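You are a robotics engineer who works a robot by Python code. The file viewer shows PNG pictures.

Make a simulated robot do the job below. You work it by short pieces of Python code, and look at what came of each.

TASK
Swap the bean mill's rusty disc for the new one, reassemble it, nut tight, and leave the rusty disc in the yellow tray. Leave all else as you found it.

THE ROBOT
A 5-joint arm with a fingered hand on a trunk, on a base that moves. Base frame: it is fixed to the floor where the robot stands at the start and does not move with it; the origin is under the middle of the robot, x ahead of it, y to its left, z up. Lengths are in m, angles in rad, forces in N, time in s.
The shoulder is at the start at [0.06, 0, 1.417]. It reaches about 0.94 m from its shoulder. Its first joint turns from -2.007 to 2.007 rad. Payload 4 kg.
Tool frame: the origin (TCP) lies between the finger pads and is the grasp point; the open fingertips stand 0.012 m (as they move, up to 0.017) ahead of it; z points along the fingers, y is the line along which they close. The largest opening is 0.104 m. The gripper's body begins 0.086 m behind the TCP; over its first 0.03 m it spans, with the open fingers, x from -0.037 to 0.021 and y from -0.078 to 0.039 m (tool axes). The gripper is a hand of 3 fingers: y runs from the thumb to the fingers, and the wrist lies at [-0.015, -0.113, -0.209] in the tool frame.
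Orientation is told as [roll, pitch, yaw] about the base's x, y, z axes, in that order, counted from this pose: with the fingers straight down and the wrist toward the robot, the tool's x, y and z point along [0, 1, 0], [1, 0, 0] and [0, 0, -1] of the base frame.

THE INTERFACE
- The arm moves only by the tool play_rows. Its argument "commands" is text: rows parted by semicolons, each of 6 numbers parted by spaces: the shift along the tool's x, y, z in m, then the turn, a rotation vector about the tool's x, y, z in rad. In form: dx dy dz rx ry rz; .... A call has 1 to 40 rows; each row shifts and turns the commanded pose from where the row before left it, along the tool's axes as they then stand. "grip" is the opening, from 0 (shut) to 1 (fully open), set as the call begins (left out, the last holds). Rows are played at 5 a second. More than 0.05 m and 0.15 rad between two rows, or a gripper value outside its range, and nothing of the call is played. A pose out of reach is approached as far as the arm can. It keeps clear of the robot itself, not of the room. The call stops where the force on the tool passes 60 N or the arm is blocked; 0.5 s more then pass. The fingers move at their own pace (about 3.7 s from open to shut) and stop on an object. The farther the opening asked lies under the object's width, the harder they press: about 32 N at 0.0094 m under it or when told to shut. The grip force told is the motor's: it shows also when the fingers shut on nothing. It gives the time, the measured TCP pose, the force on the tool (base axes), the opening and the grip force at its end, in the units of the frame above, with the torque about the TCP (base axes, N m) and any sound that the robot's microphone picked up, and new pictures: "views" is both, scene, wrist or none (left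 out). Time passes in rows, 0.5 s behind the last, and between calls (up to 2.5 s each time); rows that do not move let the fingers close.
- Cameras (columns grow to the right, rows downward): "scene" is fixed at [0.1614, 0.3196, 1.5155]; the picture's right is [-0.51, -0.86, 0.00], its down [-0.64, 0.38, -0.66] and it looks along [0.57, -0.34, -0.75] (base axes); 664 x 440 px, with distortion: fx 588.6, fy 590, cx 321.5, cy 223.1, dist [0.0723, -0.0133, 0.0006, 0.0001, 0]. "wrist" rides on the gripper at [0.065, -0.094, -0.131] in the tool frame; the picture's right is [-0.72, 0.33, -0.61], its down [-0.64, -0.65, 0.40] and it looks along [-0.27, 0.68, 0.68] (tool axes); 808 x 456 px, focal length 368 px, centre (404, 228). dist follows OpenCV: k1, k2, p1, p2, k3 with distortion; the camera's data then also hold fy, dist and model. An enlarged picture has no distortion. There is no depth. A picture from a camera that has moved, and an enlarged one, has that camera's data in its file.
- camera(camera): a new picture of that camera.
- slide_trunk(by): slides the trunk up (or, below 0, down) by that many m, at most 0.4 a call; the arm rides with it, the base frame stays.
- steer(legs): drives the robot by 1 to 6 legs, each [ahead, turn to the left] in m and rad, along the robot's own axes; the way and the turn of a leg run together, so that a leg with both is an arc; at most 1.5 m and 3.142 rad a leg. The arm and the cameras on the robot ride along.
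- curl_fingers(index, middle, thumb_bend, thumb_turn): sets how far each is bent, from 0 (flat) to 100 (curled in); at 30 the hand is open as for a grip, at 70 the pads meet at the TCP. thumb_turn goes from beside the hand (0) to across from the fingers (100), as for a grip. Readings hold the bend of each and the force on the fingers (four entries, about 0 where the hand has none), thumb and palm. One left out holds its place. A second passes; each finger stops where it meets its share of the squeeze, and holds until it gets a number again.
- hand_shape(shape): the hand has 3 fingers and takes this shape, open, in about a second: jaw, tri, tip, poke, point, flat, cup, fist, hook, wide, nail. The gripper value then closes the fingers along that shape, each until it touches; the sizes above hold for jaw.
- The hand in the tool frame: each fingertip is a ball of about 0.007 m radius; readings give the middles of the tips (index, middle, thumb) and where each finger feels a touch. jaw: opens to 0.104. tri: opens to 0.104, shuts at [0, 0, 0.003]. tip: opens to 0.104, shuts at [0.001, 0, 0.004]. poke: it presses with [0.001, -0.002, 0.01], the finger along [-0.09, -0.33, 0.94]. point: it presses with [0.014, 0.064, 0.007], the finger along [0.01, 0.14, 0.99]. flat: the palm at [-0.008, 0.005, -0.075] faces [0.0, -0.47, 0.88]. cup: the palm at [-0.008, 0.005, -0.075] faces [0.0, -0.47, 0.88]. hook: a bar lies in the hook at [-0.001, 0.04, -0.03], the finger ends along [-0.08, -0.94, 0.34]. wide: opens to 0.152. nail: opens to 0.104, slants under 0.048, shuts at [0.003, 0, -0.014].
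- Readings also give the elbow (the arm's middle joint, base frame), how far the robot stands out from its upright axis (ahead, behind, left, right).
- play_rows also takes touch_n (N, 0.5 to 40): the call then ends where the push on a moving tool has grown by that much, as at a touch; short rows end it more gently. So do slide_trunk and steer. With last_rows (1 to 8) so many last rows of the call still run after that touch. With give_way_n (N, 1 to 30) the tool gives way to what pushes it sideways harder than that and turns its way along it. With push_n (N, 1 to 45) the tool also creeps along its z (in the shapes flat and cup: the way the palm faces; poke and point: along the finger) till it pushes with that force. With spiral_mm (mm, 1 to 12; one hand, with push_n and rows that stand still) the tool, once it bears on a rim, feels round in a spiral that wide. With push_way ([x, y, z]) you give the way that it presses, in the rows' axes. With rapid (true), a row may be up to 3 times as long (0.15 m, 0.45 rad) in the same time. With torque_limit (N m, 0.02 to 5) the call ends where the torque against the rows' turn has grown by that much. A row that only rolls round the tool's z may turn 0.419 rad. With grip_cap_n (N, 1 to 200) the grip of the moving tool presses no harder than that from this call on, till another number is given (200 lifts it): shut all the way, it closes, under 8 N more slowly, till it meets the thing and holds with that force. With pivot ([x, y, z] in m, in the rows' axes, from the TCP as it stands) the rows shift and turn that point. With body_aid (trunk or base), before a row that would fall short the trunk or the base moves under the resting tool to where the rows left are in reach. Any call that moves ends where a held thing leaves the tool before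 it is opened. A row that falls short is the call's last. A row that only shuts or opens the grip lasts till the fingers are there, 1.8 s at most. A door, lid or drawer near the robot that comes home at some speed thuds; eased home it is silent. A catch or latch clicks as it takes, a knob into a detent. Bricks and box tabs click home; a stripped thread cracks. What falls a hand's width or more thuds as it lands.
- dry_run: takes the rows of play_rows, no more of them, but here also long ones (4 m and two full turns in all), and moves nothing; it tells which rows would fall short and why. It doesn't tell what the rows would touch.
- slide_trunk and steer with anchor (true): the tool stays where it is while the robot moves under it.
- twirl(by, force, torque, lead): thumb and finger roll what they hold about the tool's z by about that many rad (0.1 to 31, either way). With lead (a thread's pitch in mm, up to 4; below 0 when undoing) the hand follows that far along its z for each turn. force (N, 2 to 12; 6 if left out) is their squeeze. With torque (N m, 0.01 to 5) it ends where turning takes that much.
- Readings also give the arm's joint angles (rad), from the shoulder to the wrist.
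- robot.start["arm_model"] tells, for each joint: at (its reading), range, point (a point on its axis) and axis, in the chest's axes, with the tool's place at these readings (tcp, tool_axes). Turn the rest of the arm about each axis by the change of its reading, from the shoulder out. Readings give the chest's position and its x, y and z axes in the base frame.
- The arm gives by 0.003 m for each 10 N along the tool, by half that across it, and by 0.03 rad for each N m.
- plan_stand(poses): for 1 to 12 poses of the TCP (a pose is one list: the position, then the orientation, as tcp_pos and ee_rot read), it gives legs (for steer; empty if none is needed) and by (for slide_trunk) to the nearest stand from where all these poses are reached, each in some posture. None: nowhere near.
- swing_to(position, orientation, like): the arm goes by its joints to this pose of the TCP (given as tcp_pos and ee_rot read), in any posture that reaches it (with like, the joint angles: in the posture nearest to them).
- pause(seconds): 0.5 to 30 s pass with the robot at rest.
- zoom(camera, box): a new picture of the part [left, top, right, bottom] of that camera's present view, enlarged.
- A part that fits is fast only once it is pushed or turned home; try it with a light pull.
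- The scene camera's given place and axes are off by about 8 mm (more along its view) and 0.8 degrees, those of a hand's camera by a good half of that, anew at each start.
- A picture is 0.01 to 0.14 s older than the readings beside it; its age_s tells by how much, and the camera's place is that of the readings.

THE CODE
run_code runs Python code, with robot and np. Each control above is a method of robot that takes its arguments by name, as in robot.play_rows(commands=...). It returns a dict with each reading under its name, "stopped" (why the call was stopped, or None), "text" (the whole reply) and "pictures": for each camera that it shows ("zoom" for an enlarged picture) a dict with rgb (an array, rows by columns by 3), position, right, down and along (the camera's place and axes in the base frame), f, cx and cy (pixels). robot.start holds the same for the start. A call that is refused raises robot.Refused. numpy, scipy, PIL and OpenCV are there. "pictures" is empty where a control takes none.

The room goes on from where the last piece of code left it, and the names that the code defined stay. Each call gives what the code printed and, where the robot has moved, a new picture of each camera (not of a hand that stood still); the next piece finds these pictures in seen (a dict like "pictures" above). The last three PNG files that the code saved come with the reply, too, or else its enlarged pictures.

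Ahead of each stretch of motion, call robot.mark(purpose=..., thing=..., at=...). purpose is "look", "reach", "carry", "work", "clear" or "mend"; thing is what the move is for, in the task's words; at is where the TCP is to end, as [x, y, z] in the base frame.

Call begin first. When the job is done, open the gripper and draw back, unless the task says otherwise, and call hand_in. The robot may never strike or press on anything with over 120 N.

Request:
begin()

```text
The code runs in /workdir/runs/start0.
clock: 0.0
tcp_pos: [0.3448, 0.0274, 0.9554]
ee_rot: [0.054, -0.492, -0.013]
wrist_force: [1.1, 0.1, -0.9]
torque: [0.03, 0.0, 0.0]
gripper_width: 0.1038
grasp_force: 0.0
shape: jaw
bend: [30.0, 30.0, 30.0, 97.0]
finger forces: [0.0, 0.1, 0.0, 0.0, 0.0, 0.0]
fingertips: [[0.0055, 0.0577, 0.0031], [-0.0105, 0.0591, 0.0039], [-0.0004, -0.0585, 0.003]]
joint angles: [-0.035, 1.681, 0.0, 2.332, 0.0, -2.011, 0.051]
elbow: [0.3931, 0.0123, 1.3404]
trunk travel left (down, up): [-0.93, 0.06]
robot x, y, heading: [-0.0003, -0.0016, 0.001]
stands out: [0.465, 0.286, 0.326, 0.326]
chest position: [-0.0007, -0.0013, 1.4173]
chest axes: [[1.0, 0.0, 0.0], [0.0, 1.0, -0.0001], [0.0, 0.0001, 1.0]]
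at 0 s; pictures: scene, wrist
```

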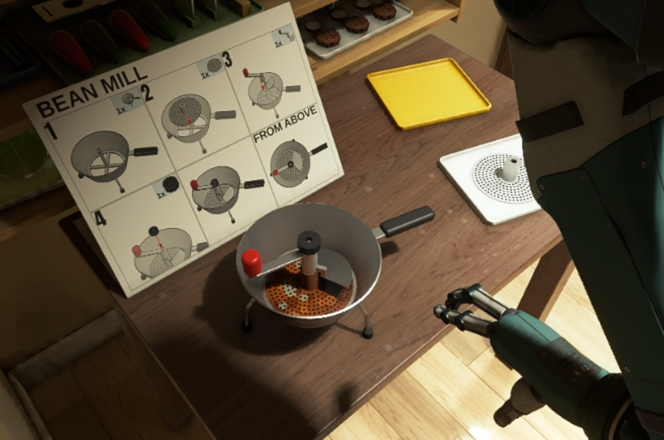

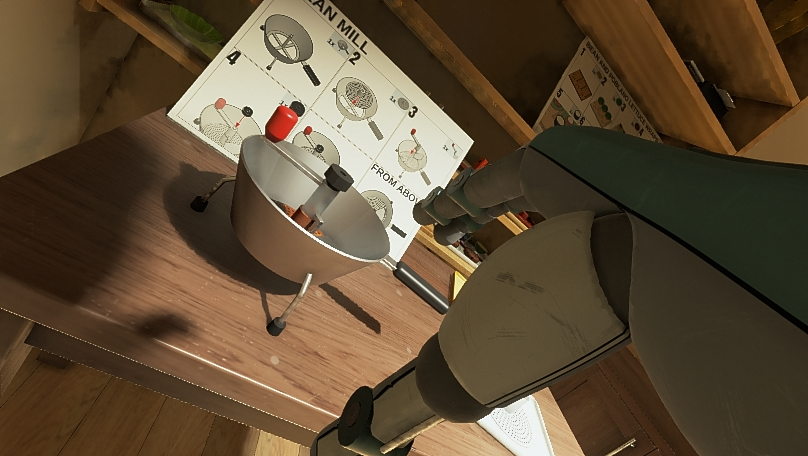

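```python
from PIL import Image
import json
print({k:(v if k not in('pictures',) else None) for k,v in robot.start.items()})
def Z(cam,box,name):
    r=robot.zoom(camera=cam,box=box)
    p=r['pictures']['zoom']
    Image.fromarray(p['rgb']).save(name+'.png')
    print({k:(v if k!='rgb' else v.shape) for k,v in p.items()})
    return p
z1=Z('scene',[20,60,250,300],'z1')
z2=Z('scene',[160,0,360,240],'z2')
z3=Z('scene',[220,185,440,350],'z3')
```

```text
{'stopped': None, 'text': 'clock: 0.0\ntcp_pos: [0.3448, 0.0274, 0.9554]\nee_rot: [0.054, -0.492, -0.013]\nwrist_force: [1.1, 0.1, -0.9]\ntorque: [0.03, 0.0, 0.0]\ngripper_width: 0.1038\ngrasp_force: 0.0\nshape: jaw\nbend: [30.0, 30.0, 30.0, 97.0]\nfinger forces: [0.0, 0.1, 0.0, 0.0, 0.0, 0.0]\nfingertips: [[0.0055, 0.0577, 0.0031], [-0.0105, 0.0591, 0.0039], [-0.0004, -0.0585, 0.003]]\njoint angles: [-0.035, 1.681, 0.0, 2.332, 0.0, -2.011, 0.051]\nelbow: [0.3931, 0.0123, 1.3404]\ntrunk travel left (down, up): [-0.93, 0.06]\nrobot x, y, heading: [-0.0003, -0.0016, 0.001]\nstands out: [0.465, 0.286, 0.326, 0.326]\nchest position: [-0.0007, -0.0013, 1.4173]\nchest axes: [[1.0, 0.0, 0.0], [0.0, 1.0, -0.0001], [0.0, 0.0001, 1.0]]', 'clock': 0.0, 'tcp_pos': [0.3448, 0.0274, 0.9554], 'ee_rot': [0.054, -0.492, -0.013], 'wrist_force': [1.1, 0.1, -0.9], 'torque': [0.03, 0.0, 0.0], 'gripper_width': 0.1038, 'grasp_force': 0.0, 'shape': 'jaw', 'bend': [30.0, 30.0, 30.0, 97.0], 'finger forces': [0.0, 0.1, 0.0, 0.0, 0.0, 0.0], 'fingertips': [[0.0055, 0.0577, 0.0031], [-0.0105, 0.0591, 0.0039], [-0.0004, -0.0585, 0.003]], 'joint angles': [-0.035, 1.681, 0.0, 2.332, 0.0, -2.011, 0.051], 'elbow': [0.3931, 0.0123, 1.3404], 'trunk travel left (down, up)': [-0.93, 0.06], 'robot x, y, heading': [-0.0003, -0.0016, 0.001], 'stands out': [0.465,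 0.286, 0.326, 0.326], 'chest position': [-0.0007, -0.0013, 1.4173], 'chest axes': [[1.0, 0.0, 0.0], [0.0, 1.0, -0.0001], [0.0, 0.0001, 1.0]], 'pictures': None, 'arm_model': {'at': [-0.03456, 1.68145, 0.0, 2.33176, 0.0, -2.0101, 0.05114], 'range': [[-1.95477, 1.95477], [-0.31416, 2.70526], [0.0, 0.0], [0.03491, 2.56563], [0.0, 0.0], [-2.00713, 2.00713], [-3.00197, 3.00197]], 'point': [[0.06, -0.0001, -0.0999], [0.06, -0.0001, 0.0001], [0.1611, 0.0034, -0.0112], [0.3929, 0.0114, -0.0745], [0.3302, 0.0092, -0.1762], [0.1457, 0.0029, -0.3314], [0.2092, 0.0051, -0.3607]], 'axis': [[0.0, 0.0001, -1.0], [-0.0345, 0.9994, 0.0001], [0.0, 0.0, 0.0], [-0.0345, 0.9994, 0.0001], [0.0, 0.0, 0.0], [-0.0345, 0.9994, 0.0001], [0.9074, 0.0314, -0.4191]], 'slides': [False, False, False, False, False, False, False], 'tcp': [0.3442, 0.0266, -0.4613], 'tool_axes': [[-0.0131, 0.9988, 0.0465], [0.8816, -0.0104, 0.4719], [0.4719, 0.0471, -0.8804]]}}
{'position': array([0.1614, 0.3196, 1.5155]), 'right': array([-0.5104, -0.8599,  0.    ]), 'down': array([-0.6441,  0.3823, -0.6626]), 'along': array([ 0.5698, -0.3382, -0.749 ]), 'f': 1088.1, 'cx': 620.7, 'cy': 298.9, 'age_s': 0.087, 'rgb': (441, 664, 3)}
{'position': array([0.1614, 0.3196, 1.5155]), 'right': array([-0.5104, -0.8599,  0.    ]), 'down': array([-0.6441,  0.3823, -0.6626]), 'along': array([ 0.5698, -0.3382, -0.749 ]), 'f': 1092.6, 'cx': 445.2, 'cy': 409.2, 'age_s': 0.087, 'rgb': (441, 664, 3)}
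{'position': array([0.1614, 0.3196, 1.5155]), 'right': array([-0.5104, -0.8599,  0.    ]), 'down': array([-0.6441,  0.3823, -0.6626]), 'along': array([ 0.5698, -0.3382, -0.749 ]), 'f': 1580.0, 'cx': 309.2, 'cy': 102.0, 'age_s': 0.087, 'rgb': (441, 664, 3)}
at 0 s; pictures: z1.png, z2.png, z3.png
```

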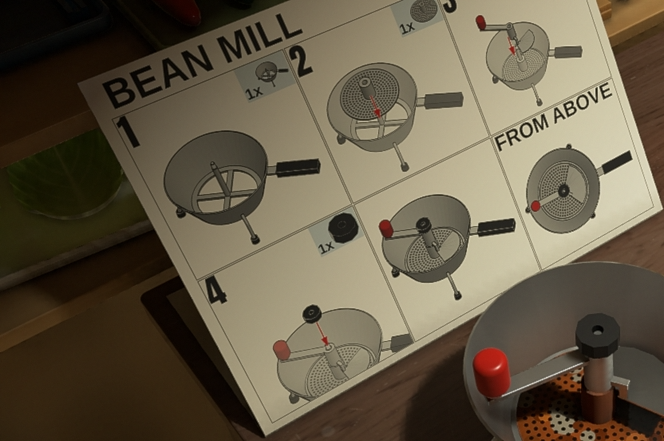

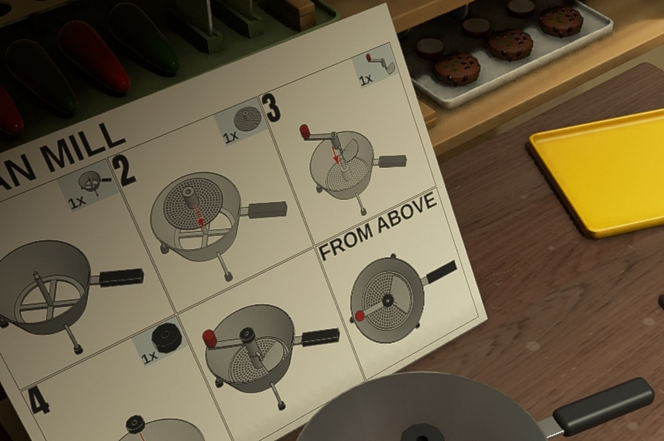

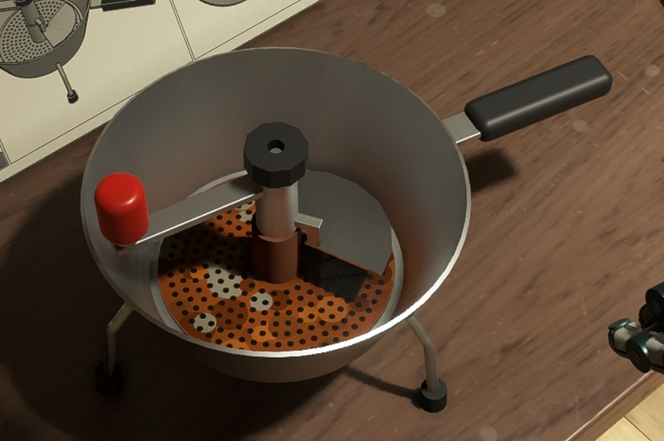

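```python
z1=Z('scene',[60,115,170,195],'z1')
z2=Z('scene',[145,80,245,160],'z2')
z3=Z('scene',[230,50,310,125],'z3')
```

```text
{'position': array([0.1614, 0.3196, 1.5155]), 'right': array([-0.5104, -0.8599,  0.    ]), 'down': array([-0.6441,  0.3823, -0.6626]), 'along': array([ 0.5698, -0.3382, -0.749 ]), 'f': 3264.4, 'cx': 1464.6, 'cy': 594.0, 'age_s': 0.087, 'rgb': (441, 664, 3)}
{'position': array([0.1614, 0.3196, 1.5155]), 'right': array([-0.5104, -0.8599,  0.    ]), 'down': array([-0.6441,  0.3823, -0.6626]), 'along': array([ 0.5698, -0.3382, -0.749 ]), 'f': 3261.0, 'cx': 1028.3, 'cy': 787.0, 'age_s': 0.087, 'rgb': (441, 664, 3)}
{'position': array([0.1614, 0.3196, 1.5155]), 'right': array([-0.5104, -0.8599,  0.    ]), 'down': array([-0.6441,  0.3823, -0.6626]), 'along': array([ 0.5698, -0.3382, -0.749 ]), 'f': 3495.3, 'cx': 636.8, 'cy': 1019.5, 'age_s': 0.087, 'rgb': (441, 664, 3)}
at 0 s; pictures: z1.png, z2.png, z3.png
```

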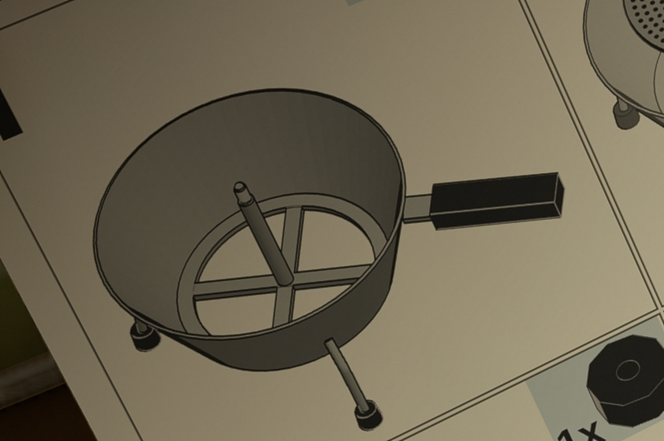

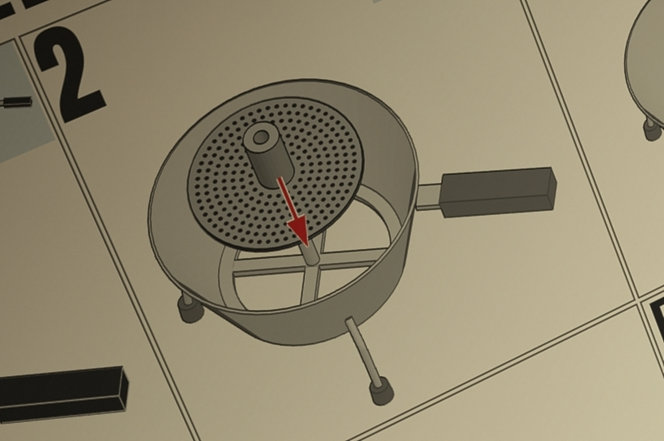

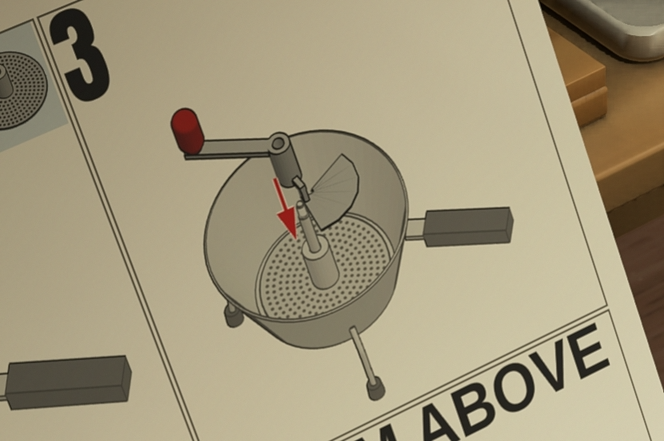

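```python
z1=Z('scene',[120,205,215,285],'z1')
z2=Z('scene',[180,135,335,230],'z2')
z3=Z('scene',[430,125,560,230],'z3')
```

```text
{'position': array([0.1614, 0.3196, 1.5155]), 'right': array([-0.5104, -0.8599,  0.    ]), 'down': array([-0.6441,  0.3823, -0.6626]), 'along': array([ 0.5698, -0.3382, -0.749 ]), 'f': 3261.0, 'cx': 1179.6, 'cy': 99.7, 'age_s': 0.087, 'rgb': (441, 664, 3)}
{'position': array([0.1614, 0.3196, 1.5155]), 'right': array([-0.5104, -0.8599,  0.    ]), 'down': array([-0.6441,  0.3823, -0.6626]), 'along': array([ 0.5698, -0.3382, -0.749 ]), 'f': 2530.9, 'cx': 606.0, 'cy': 394.1, 'age_s': 0.087, 'rgb': (441, 664, 3)}
{'position': array([0.1614, 0.3196, 1.5155]), 'right': array([-0.5104, -0.8599,  0.    ]), 'down': array([-0.6441,  0.3823, -0.6626]), 'along': array([ 0.5698, -0.3382, -0.749 ]), 'f': 2486.2, 'cx': -394.2, 'cy': 411.5, 'age_s': 0.087, 'rgb': (441, 664, 3)}
at 0 s; pictures: z1.png, z2.png, z3.png
```

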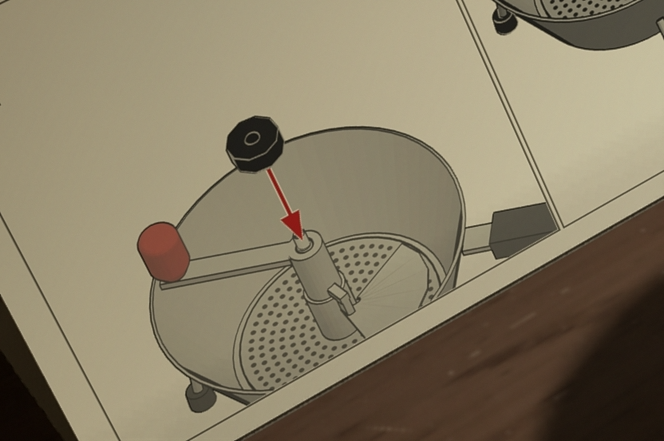

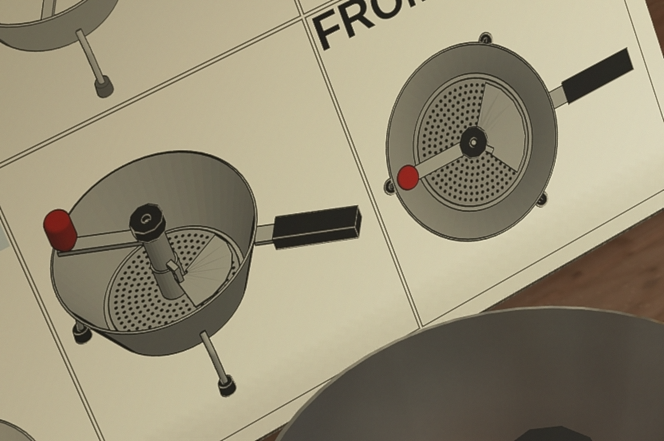

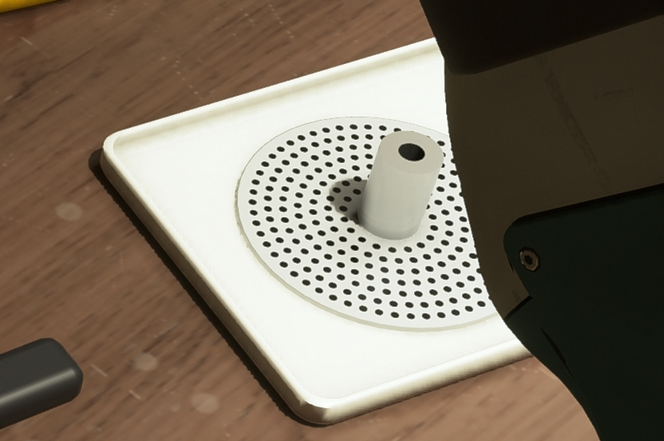

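```python
zs=Z('scene',[255,222,365,312],'z1')
zw=Z('wrist',[220,90,420,290],'z2')
zw2=Z('wrist',[260,150,380,240],'z3')
```

```text
{'position': array([0.1614, 0.3196, 1.5155]), 'right': array([-0.5104, -0.8599,  0.    ]), 'down': array([-0.6441,  0.3823, -0.6626]), 'along': array([ 0.5698, -0.3382, -0.749 ]), 'f': 2893.8, 'cx': 388.2, 'cy': 5.5, 'age_s': 0.087, 'rgb': (441, 664, 3)}
{'position': array([0.1981, 0.0858, 1.0314]), 'right': array([ 0.0071, -0.7512,  0.6601]), 'down': array([-0.3768, -0.6135, -0.6941]), 'along': array([ 0.9262, -0.2438, -0.2874]), 'f': 838.6, 'cx': 595.5, 'cy': 314.6, 'age_s': 0.029, 'rgb': (456, 808, 3)}
{'position': array([0.1981, 0.0858, 1.0314]), 'right': array([ 0.0071, -0.7512,  0.6601]), 'down': array([-0.3768, -0.6135, -0.6941]), 'along': array([ 0.9262, -0.2438, -0.2874]), 'f': 1863.6, 'cx': 829.6, 'cy': 395.2, 'age_s': 0.029, 'rgb': (456, 808, 3)}
at 0 s; pictures: z1.png, z2.png, z3.png
```

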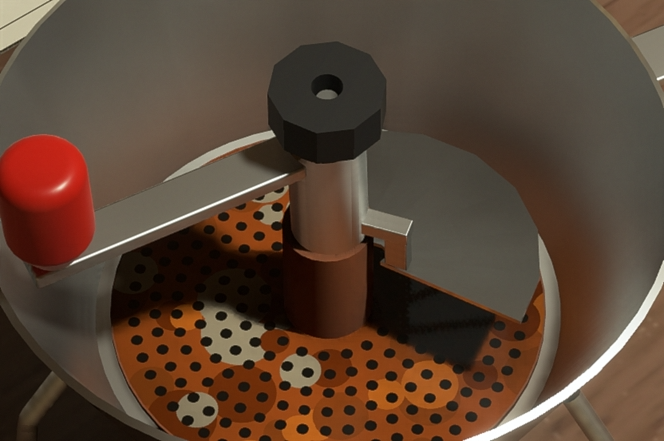

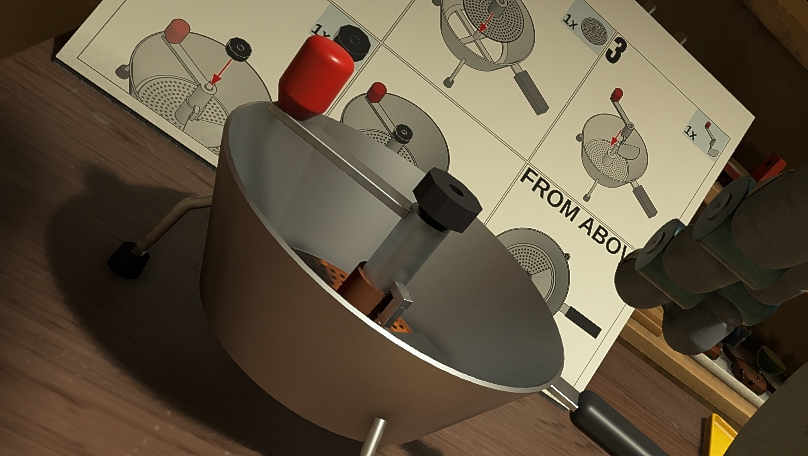

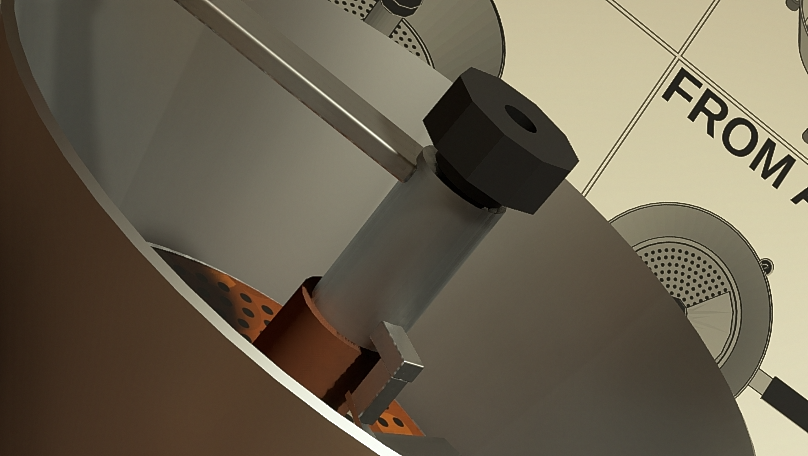

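```python
import cv2
from scipy.spatial.transform import Rotation as Rot
np.set_printoptions(precision=4,suppress=True)
def ray(p,u,v):
    if 'dist' in p and p['dist'] is not None:
        K=np.array([[p['f'],0,p['cx']],[0,p.get('fy',p['f']),p['cy']],[0,0,1]])
        x,y=cv2.undistortPoints(np.array([[[u,v]]],float),K,np.array(p['dist'],float))[0,0]
    else:
        x=(u-p['cx'])/p['f'];y=(v-p['cy'])/p['f']
    d=np.array(p['right'])*x+np.array(p['down'])*y+np.array(p['along'])
    return np.array(p['position'],float),d/np.linalg.norm(d)
def tri(*rays):
    A=np.zeros((3,3));b=np.zeros(3)
    for o,d in rays:
        M=np.eye(3)-np.outer(d,d);A+=M;b+=M@o
    X=np.linalg.solve(A,b)
    return X,[np.linalg.norm(np.cross(X-o,d)) for o,d in rays]
def onz(p,u,v,z):
    o,d=ray(p,u,v);return o+d*(z-o[2])/d[2]
def proj(p,X):
    q=np.array(X)-p['position']
    return np.array([p['cx']+p['f']*(q@p['right'])/(q@p['along']),p['cy']+p['f']*(q@p['down'])/(q@p['along'])])
S0=robot.start['pictures']['scene'];W0=robot.start['pictures']['wrist']
print({k:v for k,v in S0.items() if k!='rgb'})
print({k:v for k,v in W0.items() if k!='rgb'})
print('nut',tri(ray(zs,327,86),ray(zw2,520,118)))
print('knob',tri(ray(zs,42,165),ray(zw,331,52)))
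print('footR',tri(ray(S0,367.5,333),ray(W0,275,327)))
print('footL',tri(ray(S0,247,327),ray(W0,199,204)))
print('hub bracket',tri(ray(zs,407,235),ray(zw2,423,367)))
print('handle',tri(ray(S0,383,229),ray(W0,397,268)))
print('board',tri(ray(S0,127,297),ray(W0,167,114)))
a=Z('scene',[230,300,390,350],'z1')
b=Z('wrist',[180,180,330,345],'z2')
c=Z('scene',[350,40,560,235],'z3')
```

```text
{'position': array([0.1614, 0.3196, 1.5155]), 'right': array([-0.5104, -0.8599,  0.    ]), 'down': array([-0.6441,  0.3823, -0.6626]), 'along': array([ 0.5698, -0.3382, -0.749 ]), 'f': 588.6, 'cx': 321.5, 'cy': 223.1, 'fy': 590.0, 'dist': array([ 0.0723, -0.0133,  0.0006,  0.0001,  0.    ]), 'model': 'radial', 'age_s': 0.087}
{'position': array([0.1981, 0.0858, 1.0314]), 'right': array([ 0.0071, -0.7512,  0.6601]), 'down': array([-0.3768, -0.6135, -0.6941]), 'along': array([ 0.9262, -0.2438, -0.2874]), 'f': 367.8, 'cx': 404.0, 'cy': 228.0, 'age_s': 0.029}
nut (array([0.6063, 0.0746, 0.909 ]), [np.float64(0.00042068892711143825), np.float64(0.0004206889271114771)])
knob (array([0.611 , 0.1584, 0.9216]), [np.float64(0.0008572710333145452), np.float64(0.000857271033314568)])
footR (array([0.5186, 0.0289, 0.7565]), [np.float64(0.00021787641526423339), np.float64(0.000217876415264151)])
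footL (array([0.613 , 0.1792, 0.7647]), [np.float64(0.0008722916085043502), np.float64(0.0008722916085043578)])
hub bracket (array([0.5878, 0.0583, 0.8539]), [np.float64(0.0023933662971779863), np.float64(0.0023933662971779342)])
handle (array([ 0.6049, -0.0498,  0.8586]), [np.float64(0.0005892901679190948), np.float64(0.0005892901679190563)])
board (array([0.7507, 0.3129, 0.7679]), [np.float64(0.0019775787015311706), np.float64(0.0019775787015314282)])
{'position': array([0.1614, 0.3196, 1.5155]), 'right': array([-0.5104, -0.8599,  0.    ]), 'down': array([-0.6441,  0.3823, -0.6626]), 'along': array([ 0.5698, -0.3382, -0.749 ]), 'f': 2450.2, 'cx': 379.6, 'cy': -201.4, 'age_s': 0.087, 'rgb': (441, 664, 3)}
{'position': array([0.1981, 0.0858, 1.0314]), 'right': array([ 0.0071, -0.7512,  0.6601]), 'down': array([-0.3768, -0.6135, -0.6941]), 'along': array([ 0.9262, -0.2438, -0.2874]), 'f': 1016.5, 'cx': 815.8, 'cy': 132.7, 'age_s': 0.029, 'rgb': (456, 808, 3)}
{'position': array([0.1614, 0.3196, 1.5155]), 'right': array([-0.5104, -0.8599,  0.    ]), 'down': array([-0.6441,  0.3823, -0.6626]), 'along': array([ 0.5698, -0.3382, -0.749 ]), 'f': 1341.2, 'cx': 30.9, 'cy': 413.4, 'age_s': 0.087, 'rgb': (441, 664, 3)}
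at 0 s; pictures: z1.png, z2.png, z3.png
```

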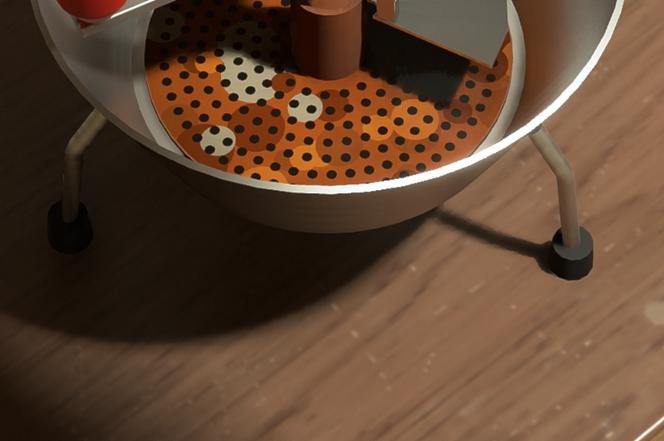

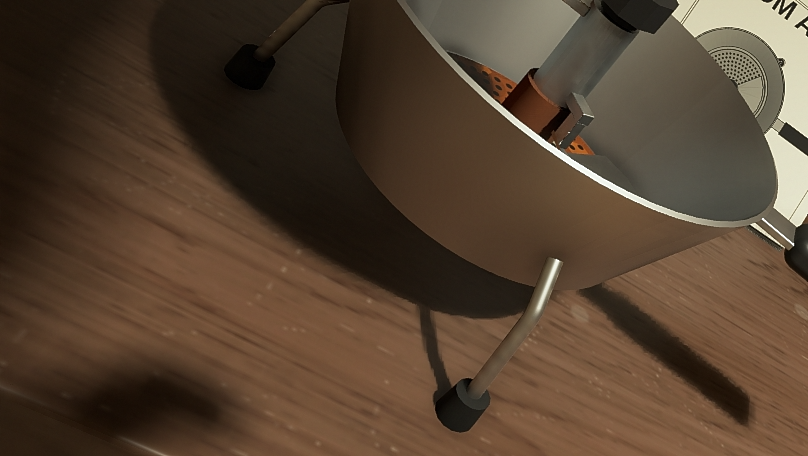

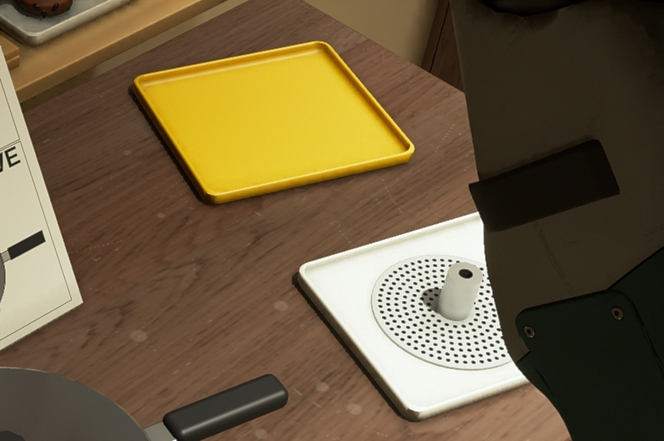

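```python
print('footR top',tri(ray(a,571,240),ray(b,473,394)))
print('footL top',tri(ray(a,69,214),ray(b,258,55)))
T=0.75
for n,uv in dict(y1=(135,80),y2=(324,42),y3=(414,150),y4=(210,195),w1=(300,268),w4=(413,412)).items():
    print(n,onz(c,*uv,T+0.01))
print('newdisc base',onz(c,455,311,T+0.006),'left',onz(c,372,305,T+0.006),'top',onz(c,466,273,T+0.05))
for n,uv in dict(tabA=(320,440),tabB=(545,253),tabC=(60,222),tabD=(215,438),tabE=(432,35),tabF=(512,80),boardL=(127,297),boardR=(344,175)).items(): print(n,onz(S0,*uv,T))
print('handle end',onz(S0,432,213,0.86))
# along the axis
ax=np.array([0.6063,0.0746])
im=zs['rgb'].copy(); im2=zw2['rgb'].copy()
for z in np.arange(0.79,0.921,0.01):
    for I,p in((im,zs),(im2,zw2)):
        u=proj(p,[*ax,z]).astype(int); cv2.circle(I,tuple(map(int,u)),2,(0,255,0),-1); cv2.putText(I,'%.2f'%z,(int(u[0])+5,int(u[1])),0,0.35,(0,255,255))
def circ(I,p,c,r,col=(0,255,0)):
    pts=np.array([proj(p,[c[0]+r*np.cos(t),c[1]+r*np.sin(t),c[2]]) for t in np.linspace(0,2*np.pi,90)])
    cv2.polylines(I,[np.round(pts*16).astype(np.int32)],True,col,1,cv2.LINE_AA,4)
for I,p in((im,zs),(im2,zw2)):
    circ(I,p,[*ax,0.909],0.016);circ(I,p,[*ax,0.896],0.016);circ(I,p,[*ax,0.892],0.0105,(255,0,255));circ(I,p,[*ax,0.85],0.012);circ(I,p,[*ax,0.81],0.012);circ(I,p,[*ax,0.81],0.065)
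Image.fromarray(im).resize((1328,882)).save('z1.png');Image.fromarray(im2).resize((1616,912)).save('z2.png')
```

```text
footR top (array([0.5198, 0.0282, 0.7635]), [np.float64(3.049743121184248e-05), np.float64(3.0497431211930444e-05)])
footL top (array([0.6143, 0.1788, 0.7713]), [np.float64(0.00138303564750623), np.float64(0.0013830356475062642)])
y1 [ 1.054  -0.3269  0.76  ]
y2 [ 1.0119 -0.5247  0.76  ]
y3 [ 0.8334 -0.4848  0.76  ]
y4 [ 0.8762 -0.2876  0.76  ]
w1 [ 0.7608 -0.2965  0.76  ]
w4 [ 0.5905 -0.2696  0.76  ]
newdisc base [ 0.659  -0.3756  0.756 ] left [ 0.6988 -0.3223  0.756 ] top [ 0.6579 -0.3723  0.8   ]
tabA [0.4217 0.1674 0.75  ]
tabB [ 0.4997 -0.3089  0.75  ]
tabC [0.9752 0.3586 0.75  ]
tabD [0.4942 0.2833 0.75  ]
tabE [ 1.1238 -0.5585  0.75  ]
tabF [ 0.8893 -0.5954  0.75  ]
boardL [0.7665 0.3113 0.75  ]
boardR [ 0.8253 -0.1234  0.75  ]
handle end [ 0.5926 -0.1298  0.86  ]
at 0 s; pictures: z1.png, z2.png
```

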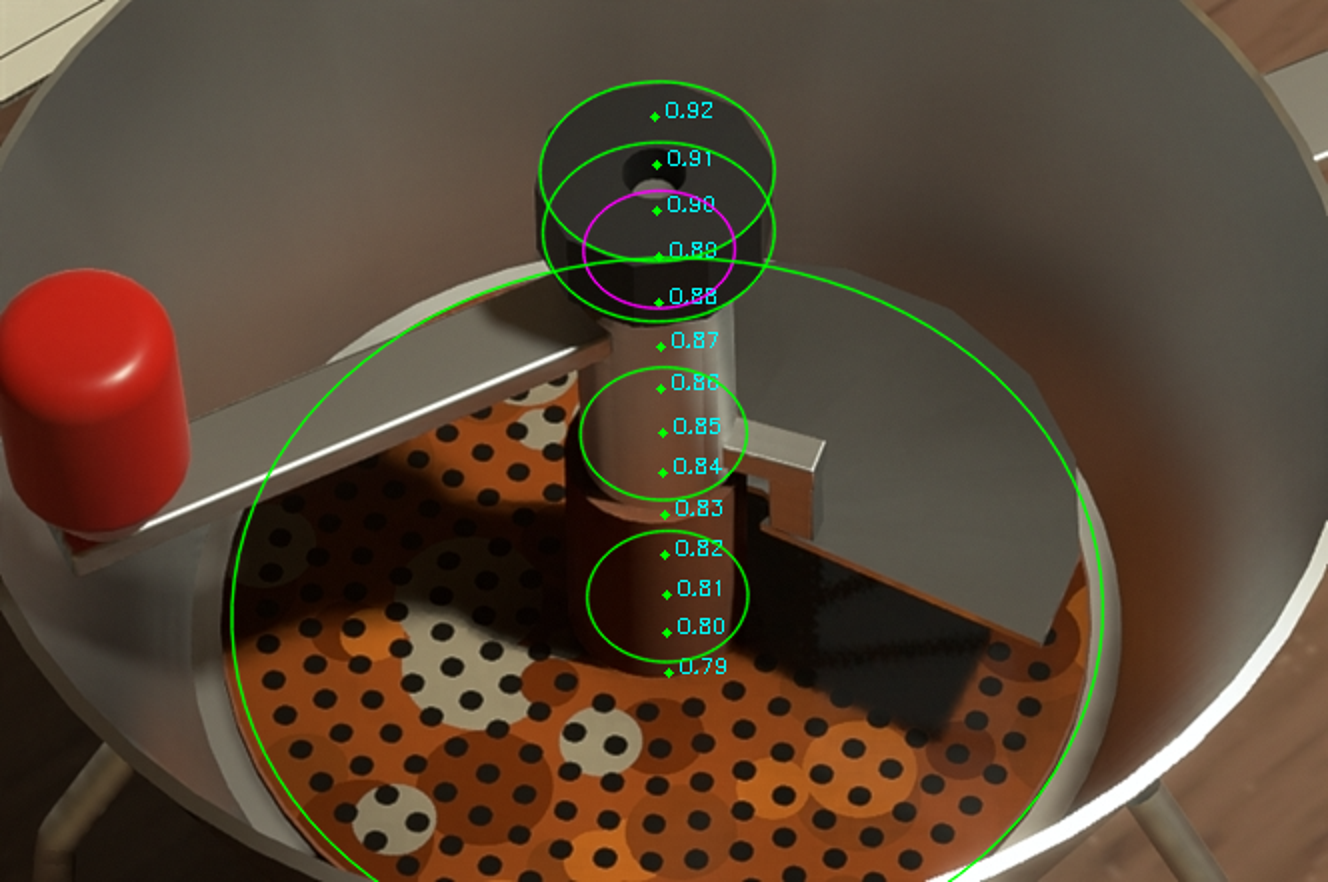

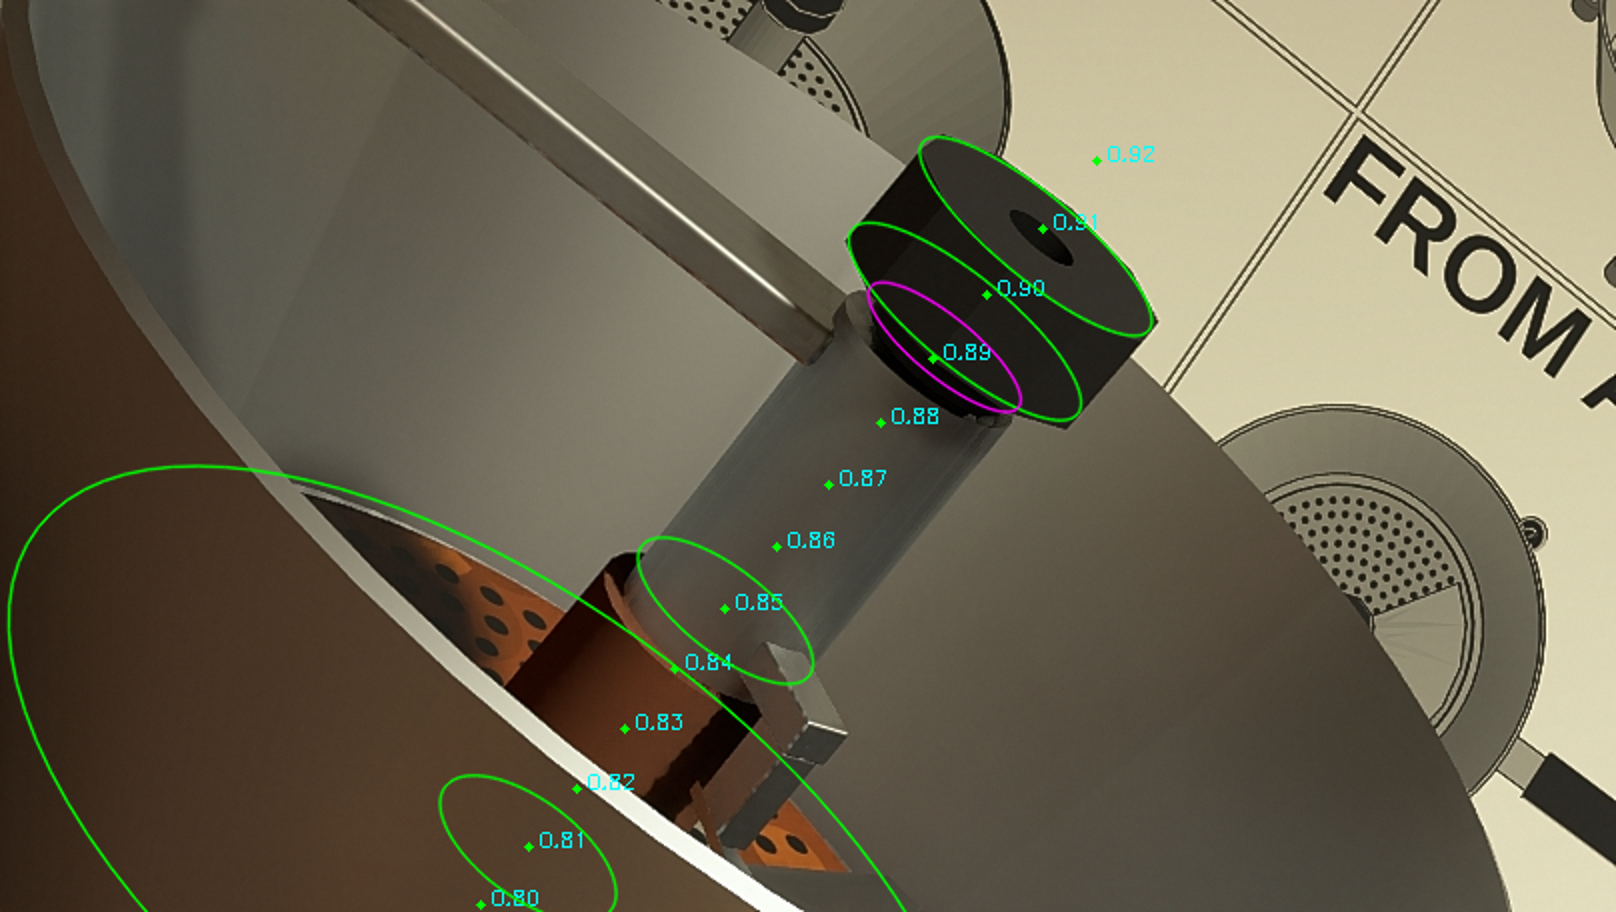

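```python
from scipy.optimize import least_squares
AM=robot.start['arm_model']
R0=np.array([[0,1,0],[1,0,0],[0,0,-1]],float).T
def R_of(rpy): return Rot.from_euler('xyz',rpy).as_matrix()@R0
def rpy_of(R): return Rot.from_matrix(R@R0.T).as_euler('xyz')
print(R_of(robot.start['ee_rot']).T, np.array(AM['tool_axes']))
def fk_chest(q,allp=False):
    R=np.eye(3);t=np.zeros(3);pts=[]
    for i in range(7):
        a_=np.array(AM['axis'][i]);p_=np.array(AM['point'][i])
        pts.append(R@p_+t)
        if np.linalg.norm(a_)<0.5: continue
        Ri=Rot.from_rotvec(a_/np.linalg.norm(a_)*(q[i]-AM['at'][i])).as_matrix()
        t=t+R@(p_-Ri@p_);R=R@Ri
    U,_,Vt=np.linalg.svd(np.array(AM['tool_axes']).T)
    out=(R@np.array(AM['tcp'])+t,R@U@Vt)
    return out+(np.array(pts),) if allp else out
print(fk_chest(robot.start['joint angles'],True))
for uv in [(400,439),(560,439),(600,330),(520,320),(545,318)]: print(uv,onz(S0,*uv,0),onz(S0,*uv,0.3))
def down(p,sh=(0.06,0)):
    yaw=np.arctan2(p[1]-sh[1],p[0]-sh[0]); return [*p,0,0,yaw]
sh=(0.24,-0.14)
try:
    print(robot.plan_stand(poses=[down([0.944,-0.406,0.79],sh)])['text'])
    print(robot.plan_stand(poses=[down([0.606,0.075,0.9],sh),down([0.944,-0.406,0.79],sh),down([0.659,-0.375,0.79],sh)])['text'])
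except Exception as e: print(e)
Z('scene',[440,220,664,440],'z1');Z('wrist',[0,230,404,456],'z2');Z('scene',[440,0,664,220],'z3');
```

```text
[[-0.0125  0.9988  0.0476]
 [ 0.8813 -0.0115  0.4724]
 [ 0.4724  0.0478 -0.8801]] [[-0.0131  0.9988  0.0465]
 [ 0.8816 -0.0104  0.4719]
 [ 0.4719  0.0471 -0.8804]]
(array([ 0.3444,  0.0267, -0.461 ]), array([[-0.0136,  0.8811,  0.4728],
       [ 0.9988, -0.0099,  0.0473],
       [ 0.0464,  0.4729, -0.8799]]), array([[ 0.06  , -0.0001, -0.0999],
       [ 0.06  , -0.0001,  0.0001],
       [ 0.1611,  0.0034, -0.0112],
       [ 0.3929,  0.0115, -0.0744],
       [ 0.3303,  0.0093, -0.1761],
       [ 0.1458,  0.0029, -0.3313],
       [ 0.2093,  0.0052, -0.3605]]))
(400, 439) [ 0.5743 -0.1606  0.    ] [ 0.4925 -0.0655  0.3   ]
(560, 439) [ 0.3705 -0.514   0.    ] [ 0.3291 -0.349   0.3   ]
(600, 330) [ 0.5422 -0.8518 -0.    ] [ 0.4668 -0.6199  0.3   ]
(520, 320) [ 0.6827 -0.6767  0.    ] [ 0.5795 -0.4795  0.3   ]
(545, 318) [ 0.651  -0.7451  0.    ] [ 0.5541 -0.5343  0.3   ]
legs: [[0.0, -0.541], [0.4373, 0.0], [0.0, 0.541]]
by: -0.1
legs: None
by: None
{'position': array([0.1614, 0.3196, 1.5155]), 'right': array([-0.5104, -0.8599,  0.    ]), 'down': array([-0.6441,  0.3823, -0.6626]), 'along': array([ 0.5698, -0.3382, -0.749 ]), 'f': 1195.9, 'cx': -18.4, 'cy': 6.3, 'age_s': 0.087, 'rgb': (441, 664, 3)}
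{'position': array([0.1981, 0.0858, 1.0314]), 'right': array([ 0.0071, -0.7512,  0.6601]), 'down': array([-0.3768, -0.6135, -0.6941]), 'along': array([ 0.9262, -0.2438, -0.2874]), 'f': 735.6, 'cx': 808.0, 'cy': 0.0, 'age_s': 0.029, 'rgb': (456, 808, 3)}
{'position': array([0.1614, 0.3196, 1.5155]), 'right': array([-0.5104, -0.8599,  0.    ]), 'down': array([-0.6441,  0.3823, -0.6626]), 'along': array([ 0.5698, -0.3382, -0.749 ]), 'f': 1195.4, 'cx': -18.1, 'cy': 446.7, 'age_s': 0.087, 'rgb': (441, 664, 3)}
at 0 s; pictures: scene, wrist, z1.png, z2.png, z3.png
```

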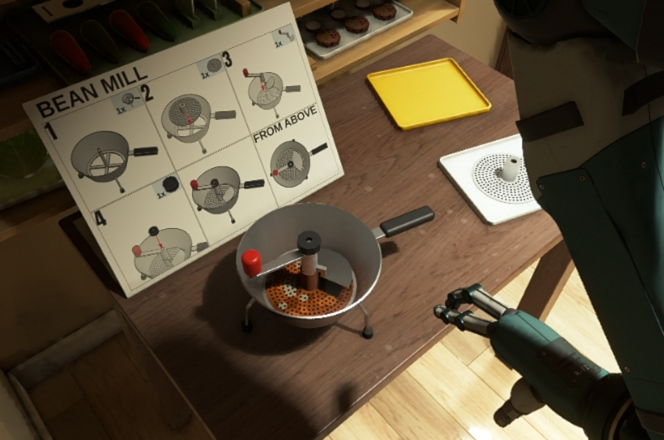

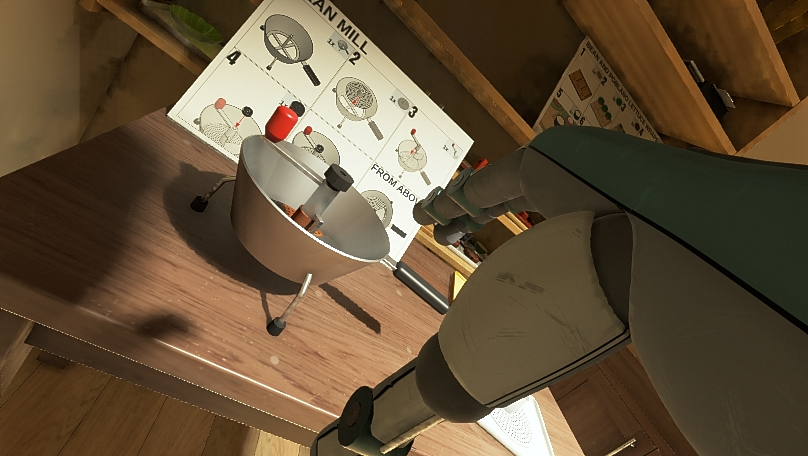

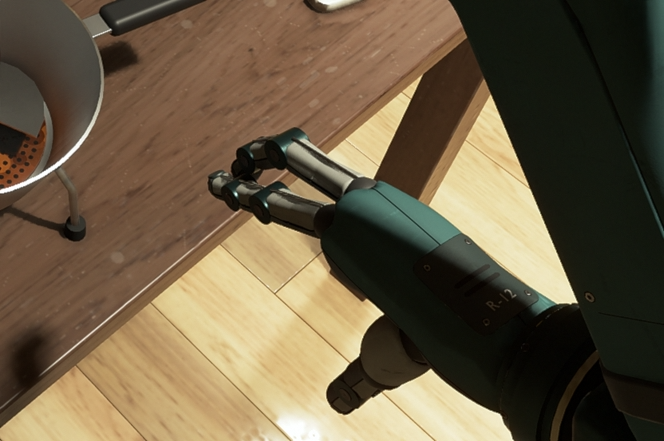

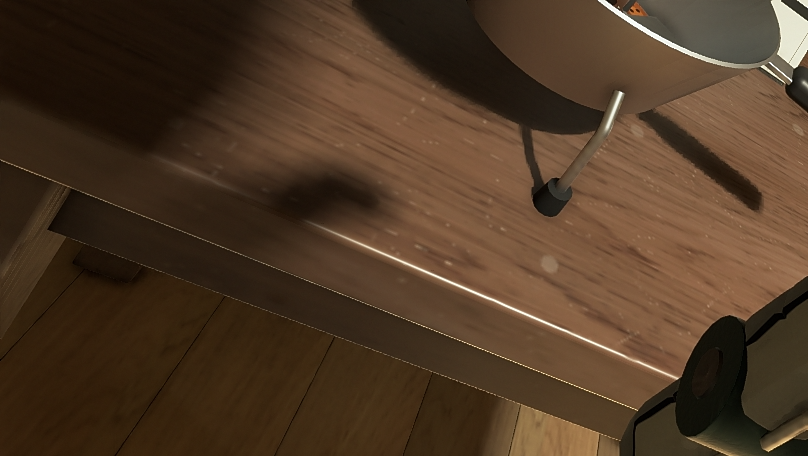

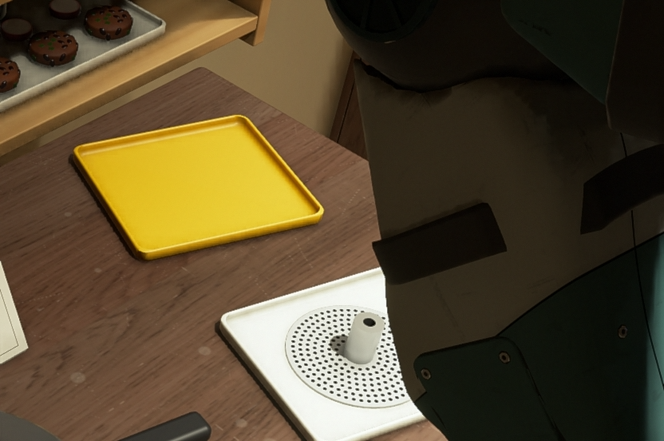

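```python
n=np.array([0.987,0.1616,0])
def onplane(p,u,v,n,d):
    o,r=ray(p,u,v);return o+r*(d-n@o)/(n@r)
print('left leg',onplane(W0,35,321,n,0.47),onplane(W0,0,398,n,0.47))
print('right leg',onplane(S0,545,256,n,0.47),onplane(S0,520,312,n,0.47),onz(S0,505,368,0))
print('edge by wrist',onz(W0,155,339,.75),onz(W0,330,413,.75))
IDX=[0,1,3,5,6]
def ik(p,zdir,chest,Rc,q0):
    q0=np.array(q0,float)
    def mk(x):
        q=np.zeros(7);q[IDX]=x;return q
    def f(x):
        P,R=fk_chest(mk(x));return np.r_[Rc@P+chest-p,0.3*(Rc@R[:,2]-zdir)]
    lo=np.array([AM['range'][i][0] for i in IDX]);hi=np.array([AM['range'][i][1] for i in IDX])
    s=least_squares(f,np.clip(q0[IDX],lo+1e-4,hi-1e-4),bounds=(lo,hi),xtol=1e-12,ftol=1e-12,gtol=1e-12)
    q=mk(s.x);P,R=fk_chest(q)
    return q,Rc@R,np.linalg.norm(s.fun)
Rc=Rot.from_euler('z',-0.418).as_matrix()
for h in (1.417,1.25,1.15):
  for p in ([0.606,0.075,1.0],[0.606,0.075,0.835],[0.944,-0.406,0.785],[0.659,-0.375,0.785],[0.72,-0.18,0.76]):
    q,R,e=ik(np.array(p),np.array([0,0,-1.]),np.array([0.18,-0.08,h]),Rc,[0,1.3,0,1.8,0,-0.6,0]);print(h,p,q,rpy_of(R),round(e,4))
```

```text
left leg [0.4448 0.192  0.6945] [0.4459 0.1849 0.5875]
right leg [ 0.5396 -0.3876  0.6479] [ 0.5401 -0.3901  0.4569] [ 0.5879 -0.5307 -0.    ]
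edge by wrist [0.4389 0.1095 0.75  ] [ 0.467 -0.061  0.75 ]
1.417 [0.606, 0.075, 1.0] [-0.8318  1.0109  0.      2.2604  0.     -0.7756 -0.0001] [0.     0.     0.4138] 0.0
1.417 [0.606, 0.075, 0.835] [-0.8317  1.5164  0.      1.8491  0.     -0.8698 -0.0001] [0.     0.     0.4138] 0.0
1.417 [0.944, -0.406, 0.785] [0.0058 2.0547 0.     0.2148 0.     0.1482 0.0093] [ 0.0063 -0.0779 -0.4312] 0.0789
1.417 [0.659, -0.375, 0.785] [ 0.1797  1.6697  0.      1.4207  0.     -0.5948 -0.0001] [ 0.     -0.     -0.5976] 0.0
1.417 [0.72, -0.18, 0.76] [-0.2328  1.7425  0.      1.3651  0.     -0.612  -0.0001] [-0.     -0.     -0.1851] 0.0
1.25 [0.606, 0.075, 1.0] [-0.8318  0.427   0.      2.4644  0.     -0.3957 -0.0001] [0.     0.     0.4139] 0.0
1.25 [0.606, 0.075, 0.835] [-0.8318  1.0043  0.      2.2642  0.     -0.7728 -0.0001] [0.     0.     0.4138] 0.0
1.25 [0.944, -0.406, 0.785] [0.0038 1.8351 0.     0.2148 0.     0.4361 0.0013] [ 0.0009 -0.0096 -0.4228] 0.0064
1.25 [0.659, -0.375, 0.785] [ 0.1797  1.1782  0.      1.8947  0.     -0.5772 -0.0001] [ 0.     -0.     -0.5976] 0.0
1.25 [0.72, -0.18, 0.76] [-0.2328  1.2458  0.      1.8775  0.     -0.6276 -0.0001] [-0.      0.     -0.1851] 0.0
1.15 [0.606, 0.075, 1.0] [-0.8318  0.1008  0.      2.4549  0.     -0.0599 -0.0001] [ 0.     -0.      0.4139] 0.0
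1.15 [0.606, 0.075, 0.835] [-0.8318  0.6591  0.      2.415   0.     -0.5784 -0.0001] [ 0.     -0.      0.4139] 0.0
1.15 [0.944, -0.406, 0.785] [ 0.0036  1.4329  0.      0.7259  0.      0.3369 -0.0001] [ 0.     -0.     -0.4214] 0.0
1.15 [0.659, -0.375, 0.785] [ 0.1797  0.8866  0.      2.0674  0.     -0.4583 -0.0001] [ 0.     -0.     -0.5976] 0.0
1.15 [0.72, -0.18, 0.76] [-0.2329  0.951   0.      2.071   0.     -0.5263 -0.0001] [ 0.     0.    -0.185] 0.0
at 0 s; pictures: none, as the robot has not moved
```

```python
LOG=[]
def brief(r):
    for k in ('clock','stopped','tcp_pos','ee_rot','wrist_force','torque','gripper_width','grasp_force','finger forces','fingertips','joint angles','chest position'):
        if k in r: print(k,r[k],end=' | ')
    known=set(robot.start.keys())
    ex=[l for l in r['text'].split('\n') if l.split(':')[0] not in known]
    print('\n  ',ex)
def snap(tag,r):
    w=robot.camera(camera='wrist')['pictures']['wrist'];s=robot.camera(camera='scene')['pictures']['scene']
    LOG.append(dict(tag=tag,r=r,w=w,s=s));return LOG[-1]
LOG.append(dict(tag='start',r=robot.start,w=W0,s=S0))
robot.mark(purpose='reach',thing='nut',at=[0.506,-0.195,0.955])
r=robot.steer(legs=[[0,-0.418]]);brief(r);L=snap('turn',r)
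print(L['s']['position'])
if r['stopped'] is None and np.allclose(L['s']['position'],S0['position'],atol=0.01):
    r=robot.steer(legs=[[0.197,0]]);print(r['text']);L=snap('drive',r)
```

```text
clock 1.9 | stopped None | tcp_pos [0.325, -0.1162, 0.9557] | ee_rot [0.051, -0.491, -0.431] | wrist_force [0.7, -0.1, -0.4] | torque [0.0, -0.03, -0.02] | gripper_width 0.1038 | grasp_force 0.2 | finger forces [0.0, 0.0, 0.0, 0.0, 0.0, 0.0] | fingertips [[0.0055, 0.0577, 0.0031], [-0.0105, 0.0591, 0.0039], [-0.0004, -0.0585, 0.003]] | joint angles [-0.035, 1.682, 0.0, 2.332, 0.0, -2.011, 0.051] | chest position [-0.0006, -0.0014, 1.4173] | 
   []
[0.1614 0.3196 1.5155]
clock: 3.6
tcp_pos: [0.5057, -0.1949, 0.957]
ee_rot: [0.051, -0.491, -0.429]
wrist_force: [0.2, 0.2, -0.1]
torque: [0.02, -0.04, -0.02]
gripper_width: 0.1037
grasp_force: 0.0
shape: jaw
bend: [30.0, 30.0, 30.0, 97.0]
finger forces: [0.0, 0.0, 0.0, 0.0, 0.1, 0.0]
fingertips: [[0.0055, 0.0577, 0.0031], [-0.0105, 0.0591, 0.0039], [-0.0004, -0.0585, 0.003]]
joint angles: [-0.035, 1.681, 0.0, 2.332, 0.0, -2.009, 0.051]
elbow: [0.5428, -0.2278, 1.3441]
trunk travel left (down, up): [-0.93, 0.06]
robot x, y, heading: [0.1777, -0.0787, -0.416]
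stands out: [0.463, 0.286, 0.326, 0.326]
chest position: [0.1793, -0.0795, 1.4171]
chest axes: [[0.9138, -0.4061, 0.0012], [0.4061, 0.9138, -0.0001], [-0.0011, 0.0006, 1.0]]
at 4 s; pictures: scene, wrist
```

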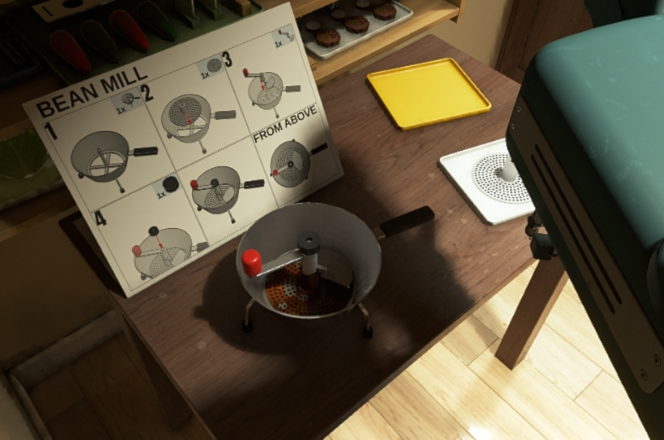

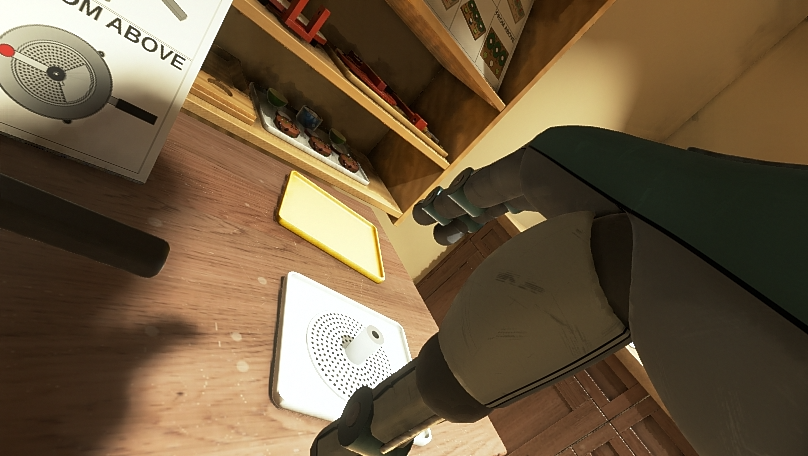

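```python
d1=Z('wrist',[260,260,440,430],'z1');d2=Z('wrist',[260,160,400,290],'z2')
Image.fromarray(LOG[1]['w']['rgb']).save('z3.png')
dn=robot.zoom(camera='scene',box=[430,125,560,230])['pictures']['zoom']
d3=robot.zoom(camera='wrist',box=[0,10,180,140])['pictures']['zoom']
```

```text
{'position': array([ 0.3977, -0.0818,  1.0304]), 'right': array([-0.298 , -0.6893,  0.6604]), 'down': array([-0.5926, -0.4088, -0.694 ]), 'along': array([ 0.7483, -0.5981, -0.2866]), 'f': 986.6, 'cx': 548.8, 'cy': -85.8, 'age_s': 0.033, 'rgb': (456, 808, 3)}
{'position': array([ 0.3977, -0.0818,  1.0304]), 'right': array([-0.298 , -0.6893,  0.6604]), 'down': array([-0.5926, -0.4088, -0.694 ]), 'along': array([ 0.7483, -0.5981, -0.2866]), 'f': 1290.2, 'cx': 663.6, 'cy': 238.5, 'age_s': 0.033, 'rgb': (456, 808, 3)}
at 4 s; pictures: z1.png, z2.png, z3.png
```

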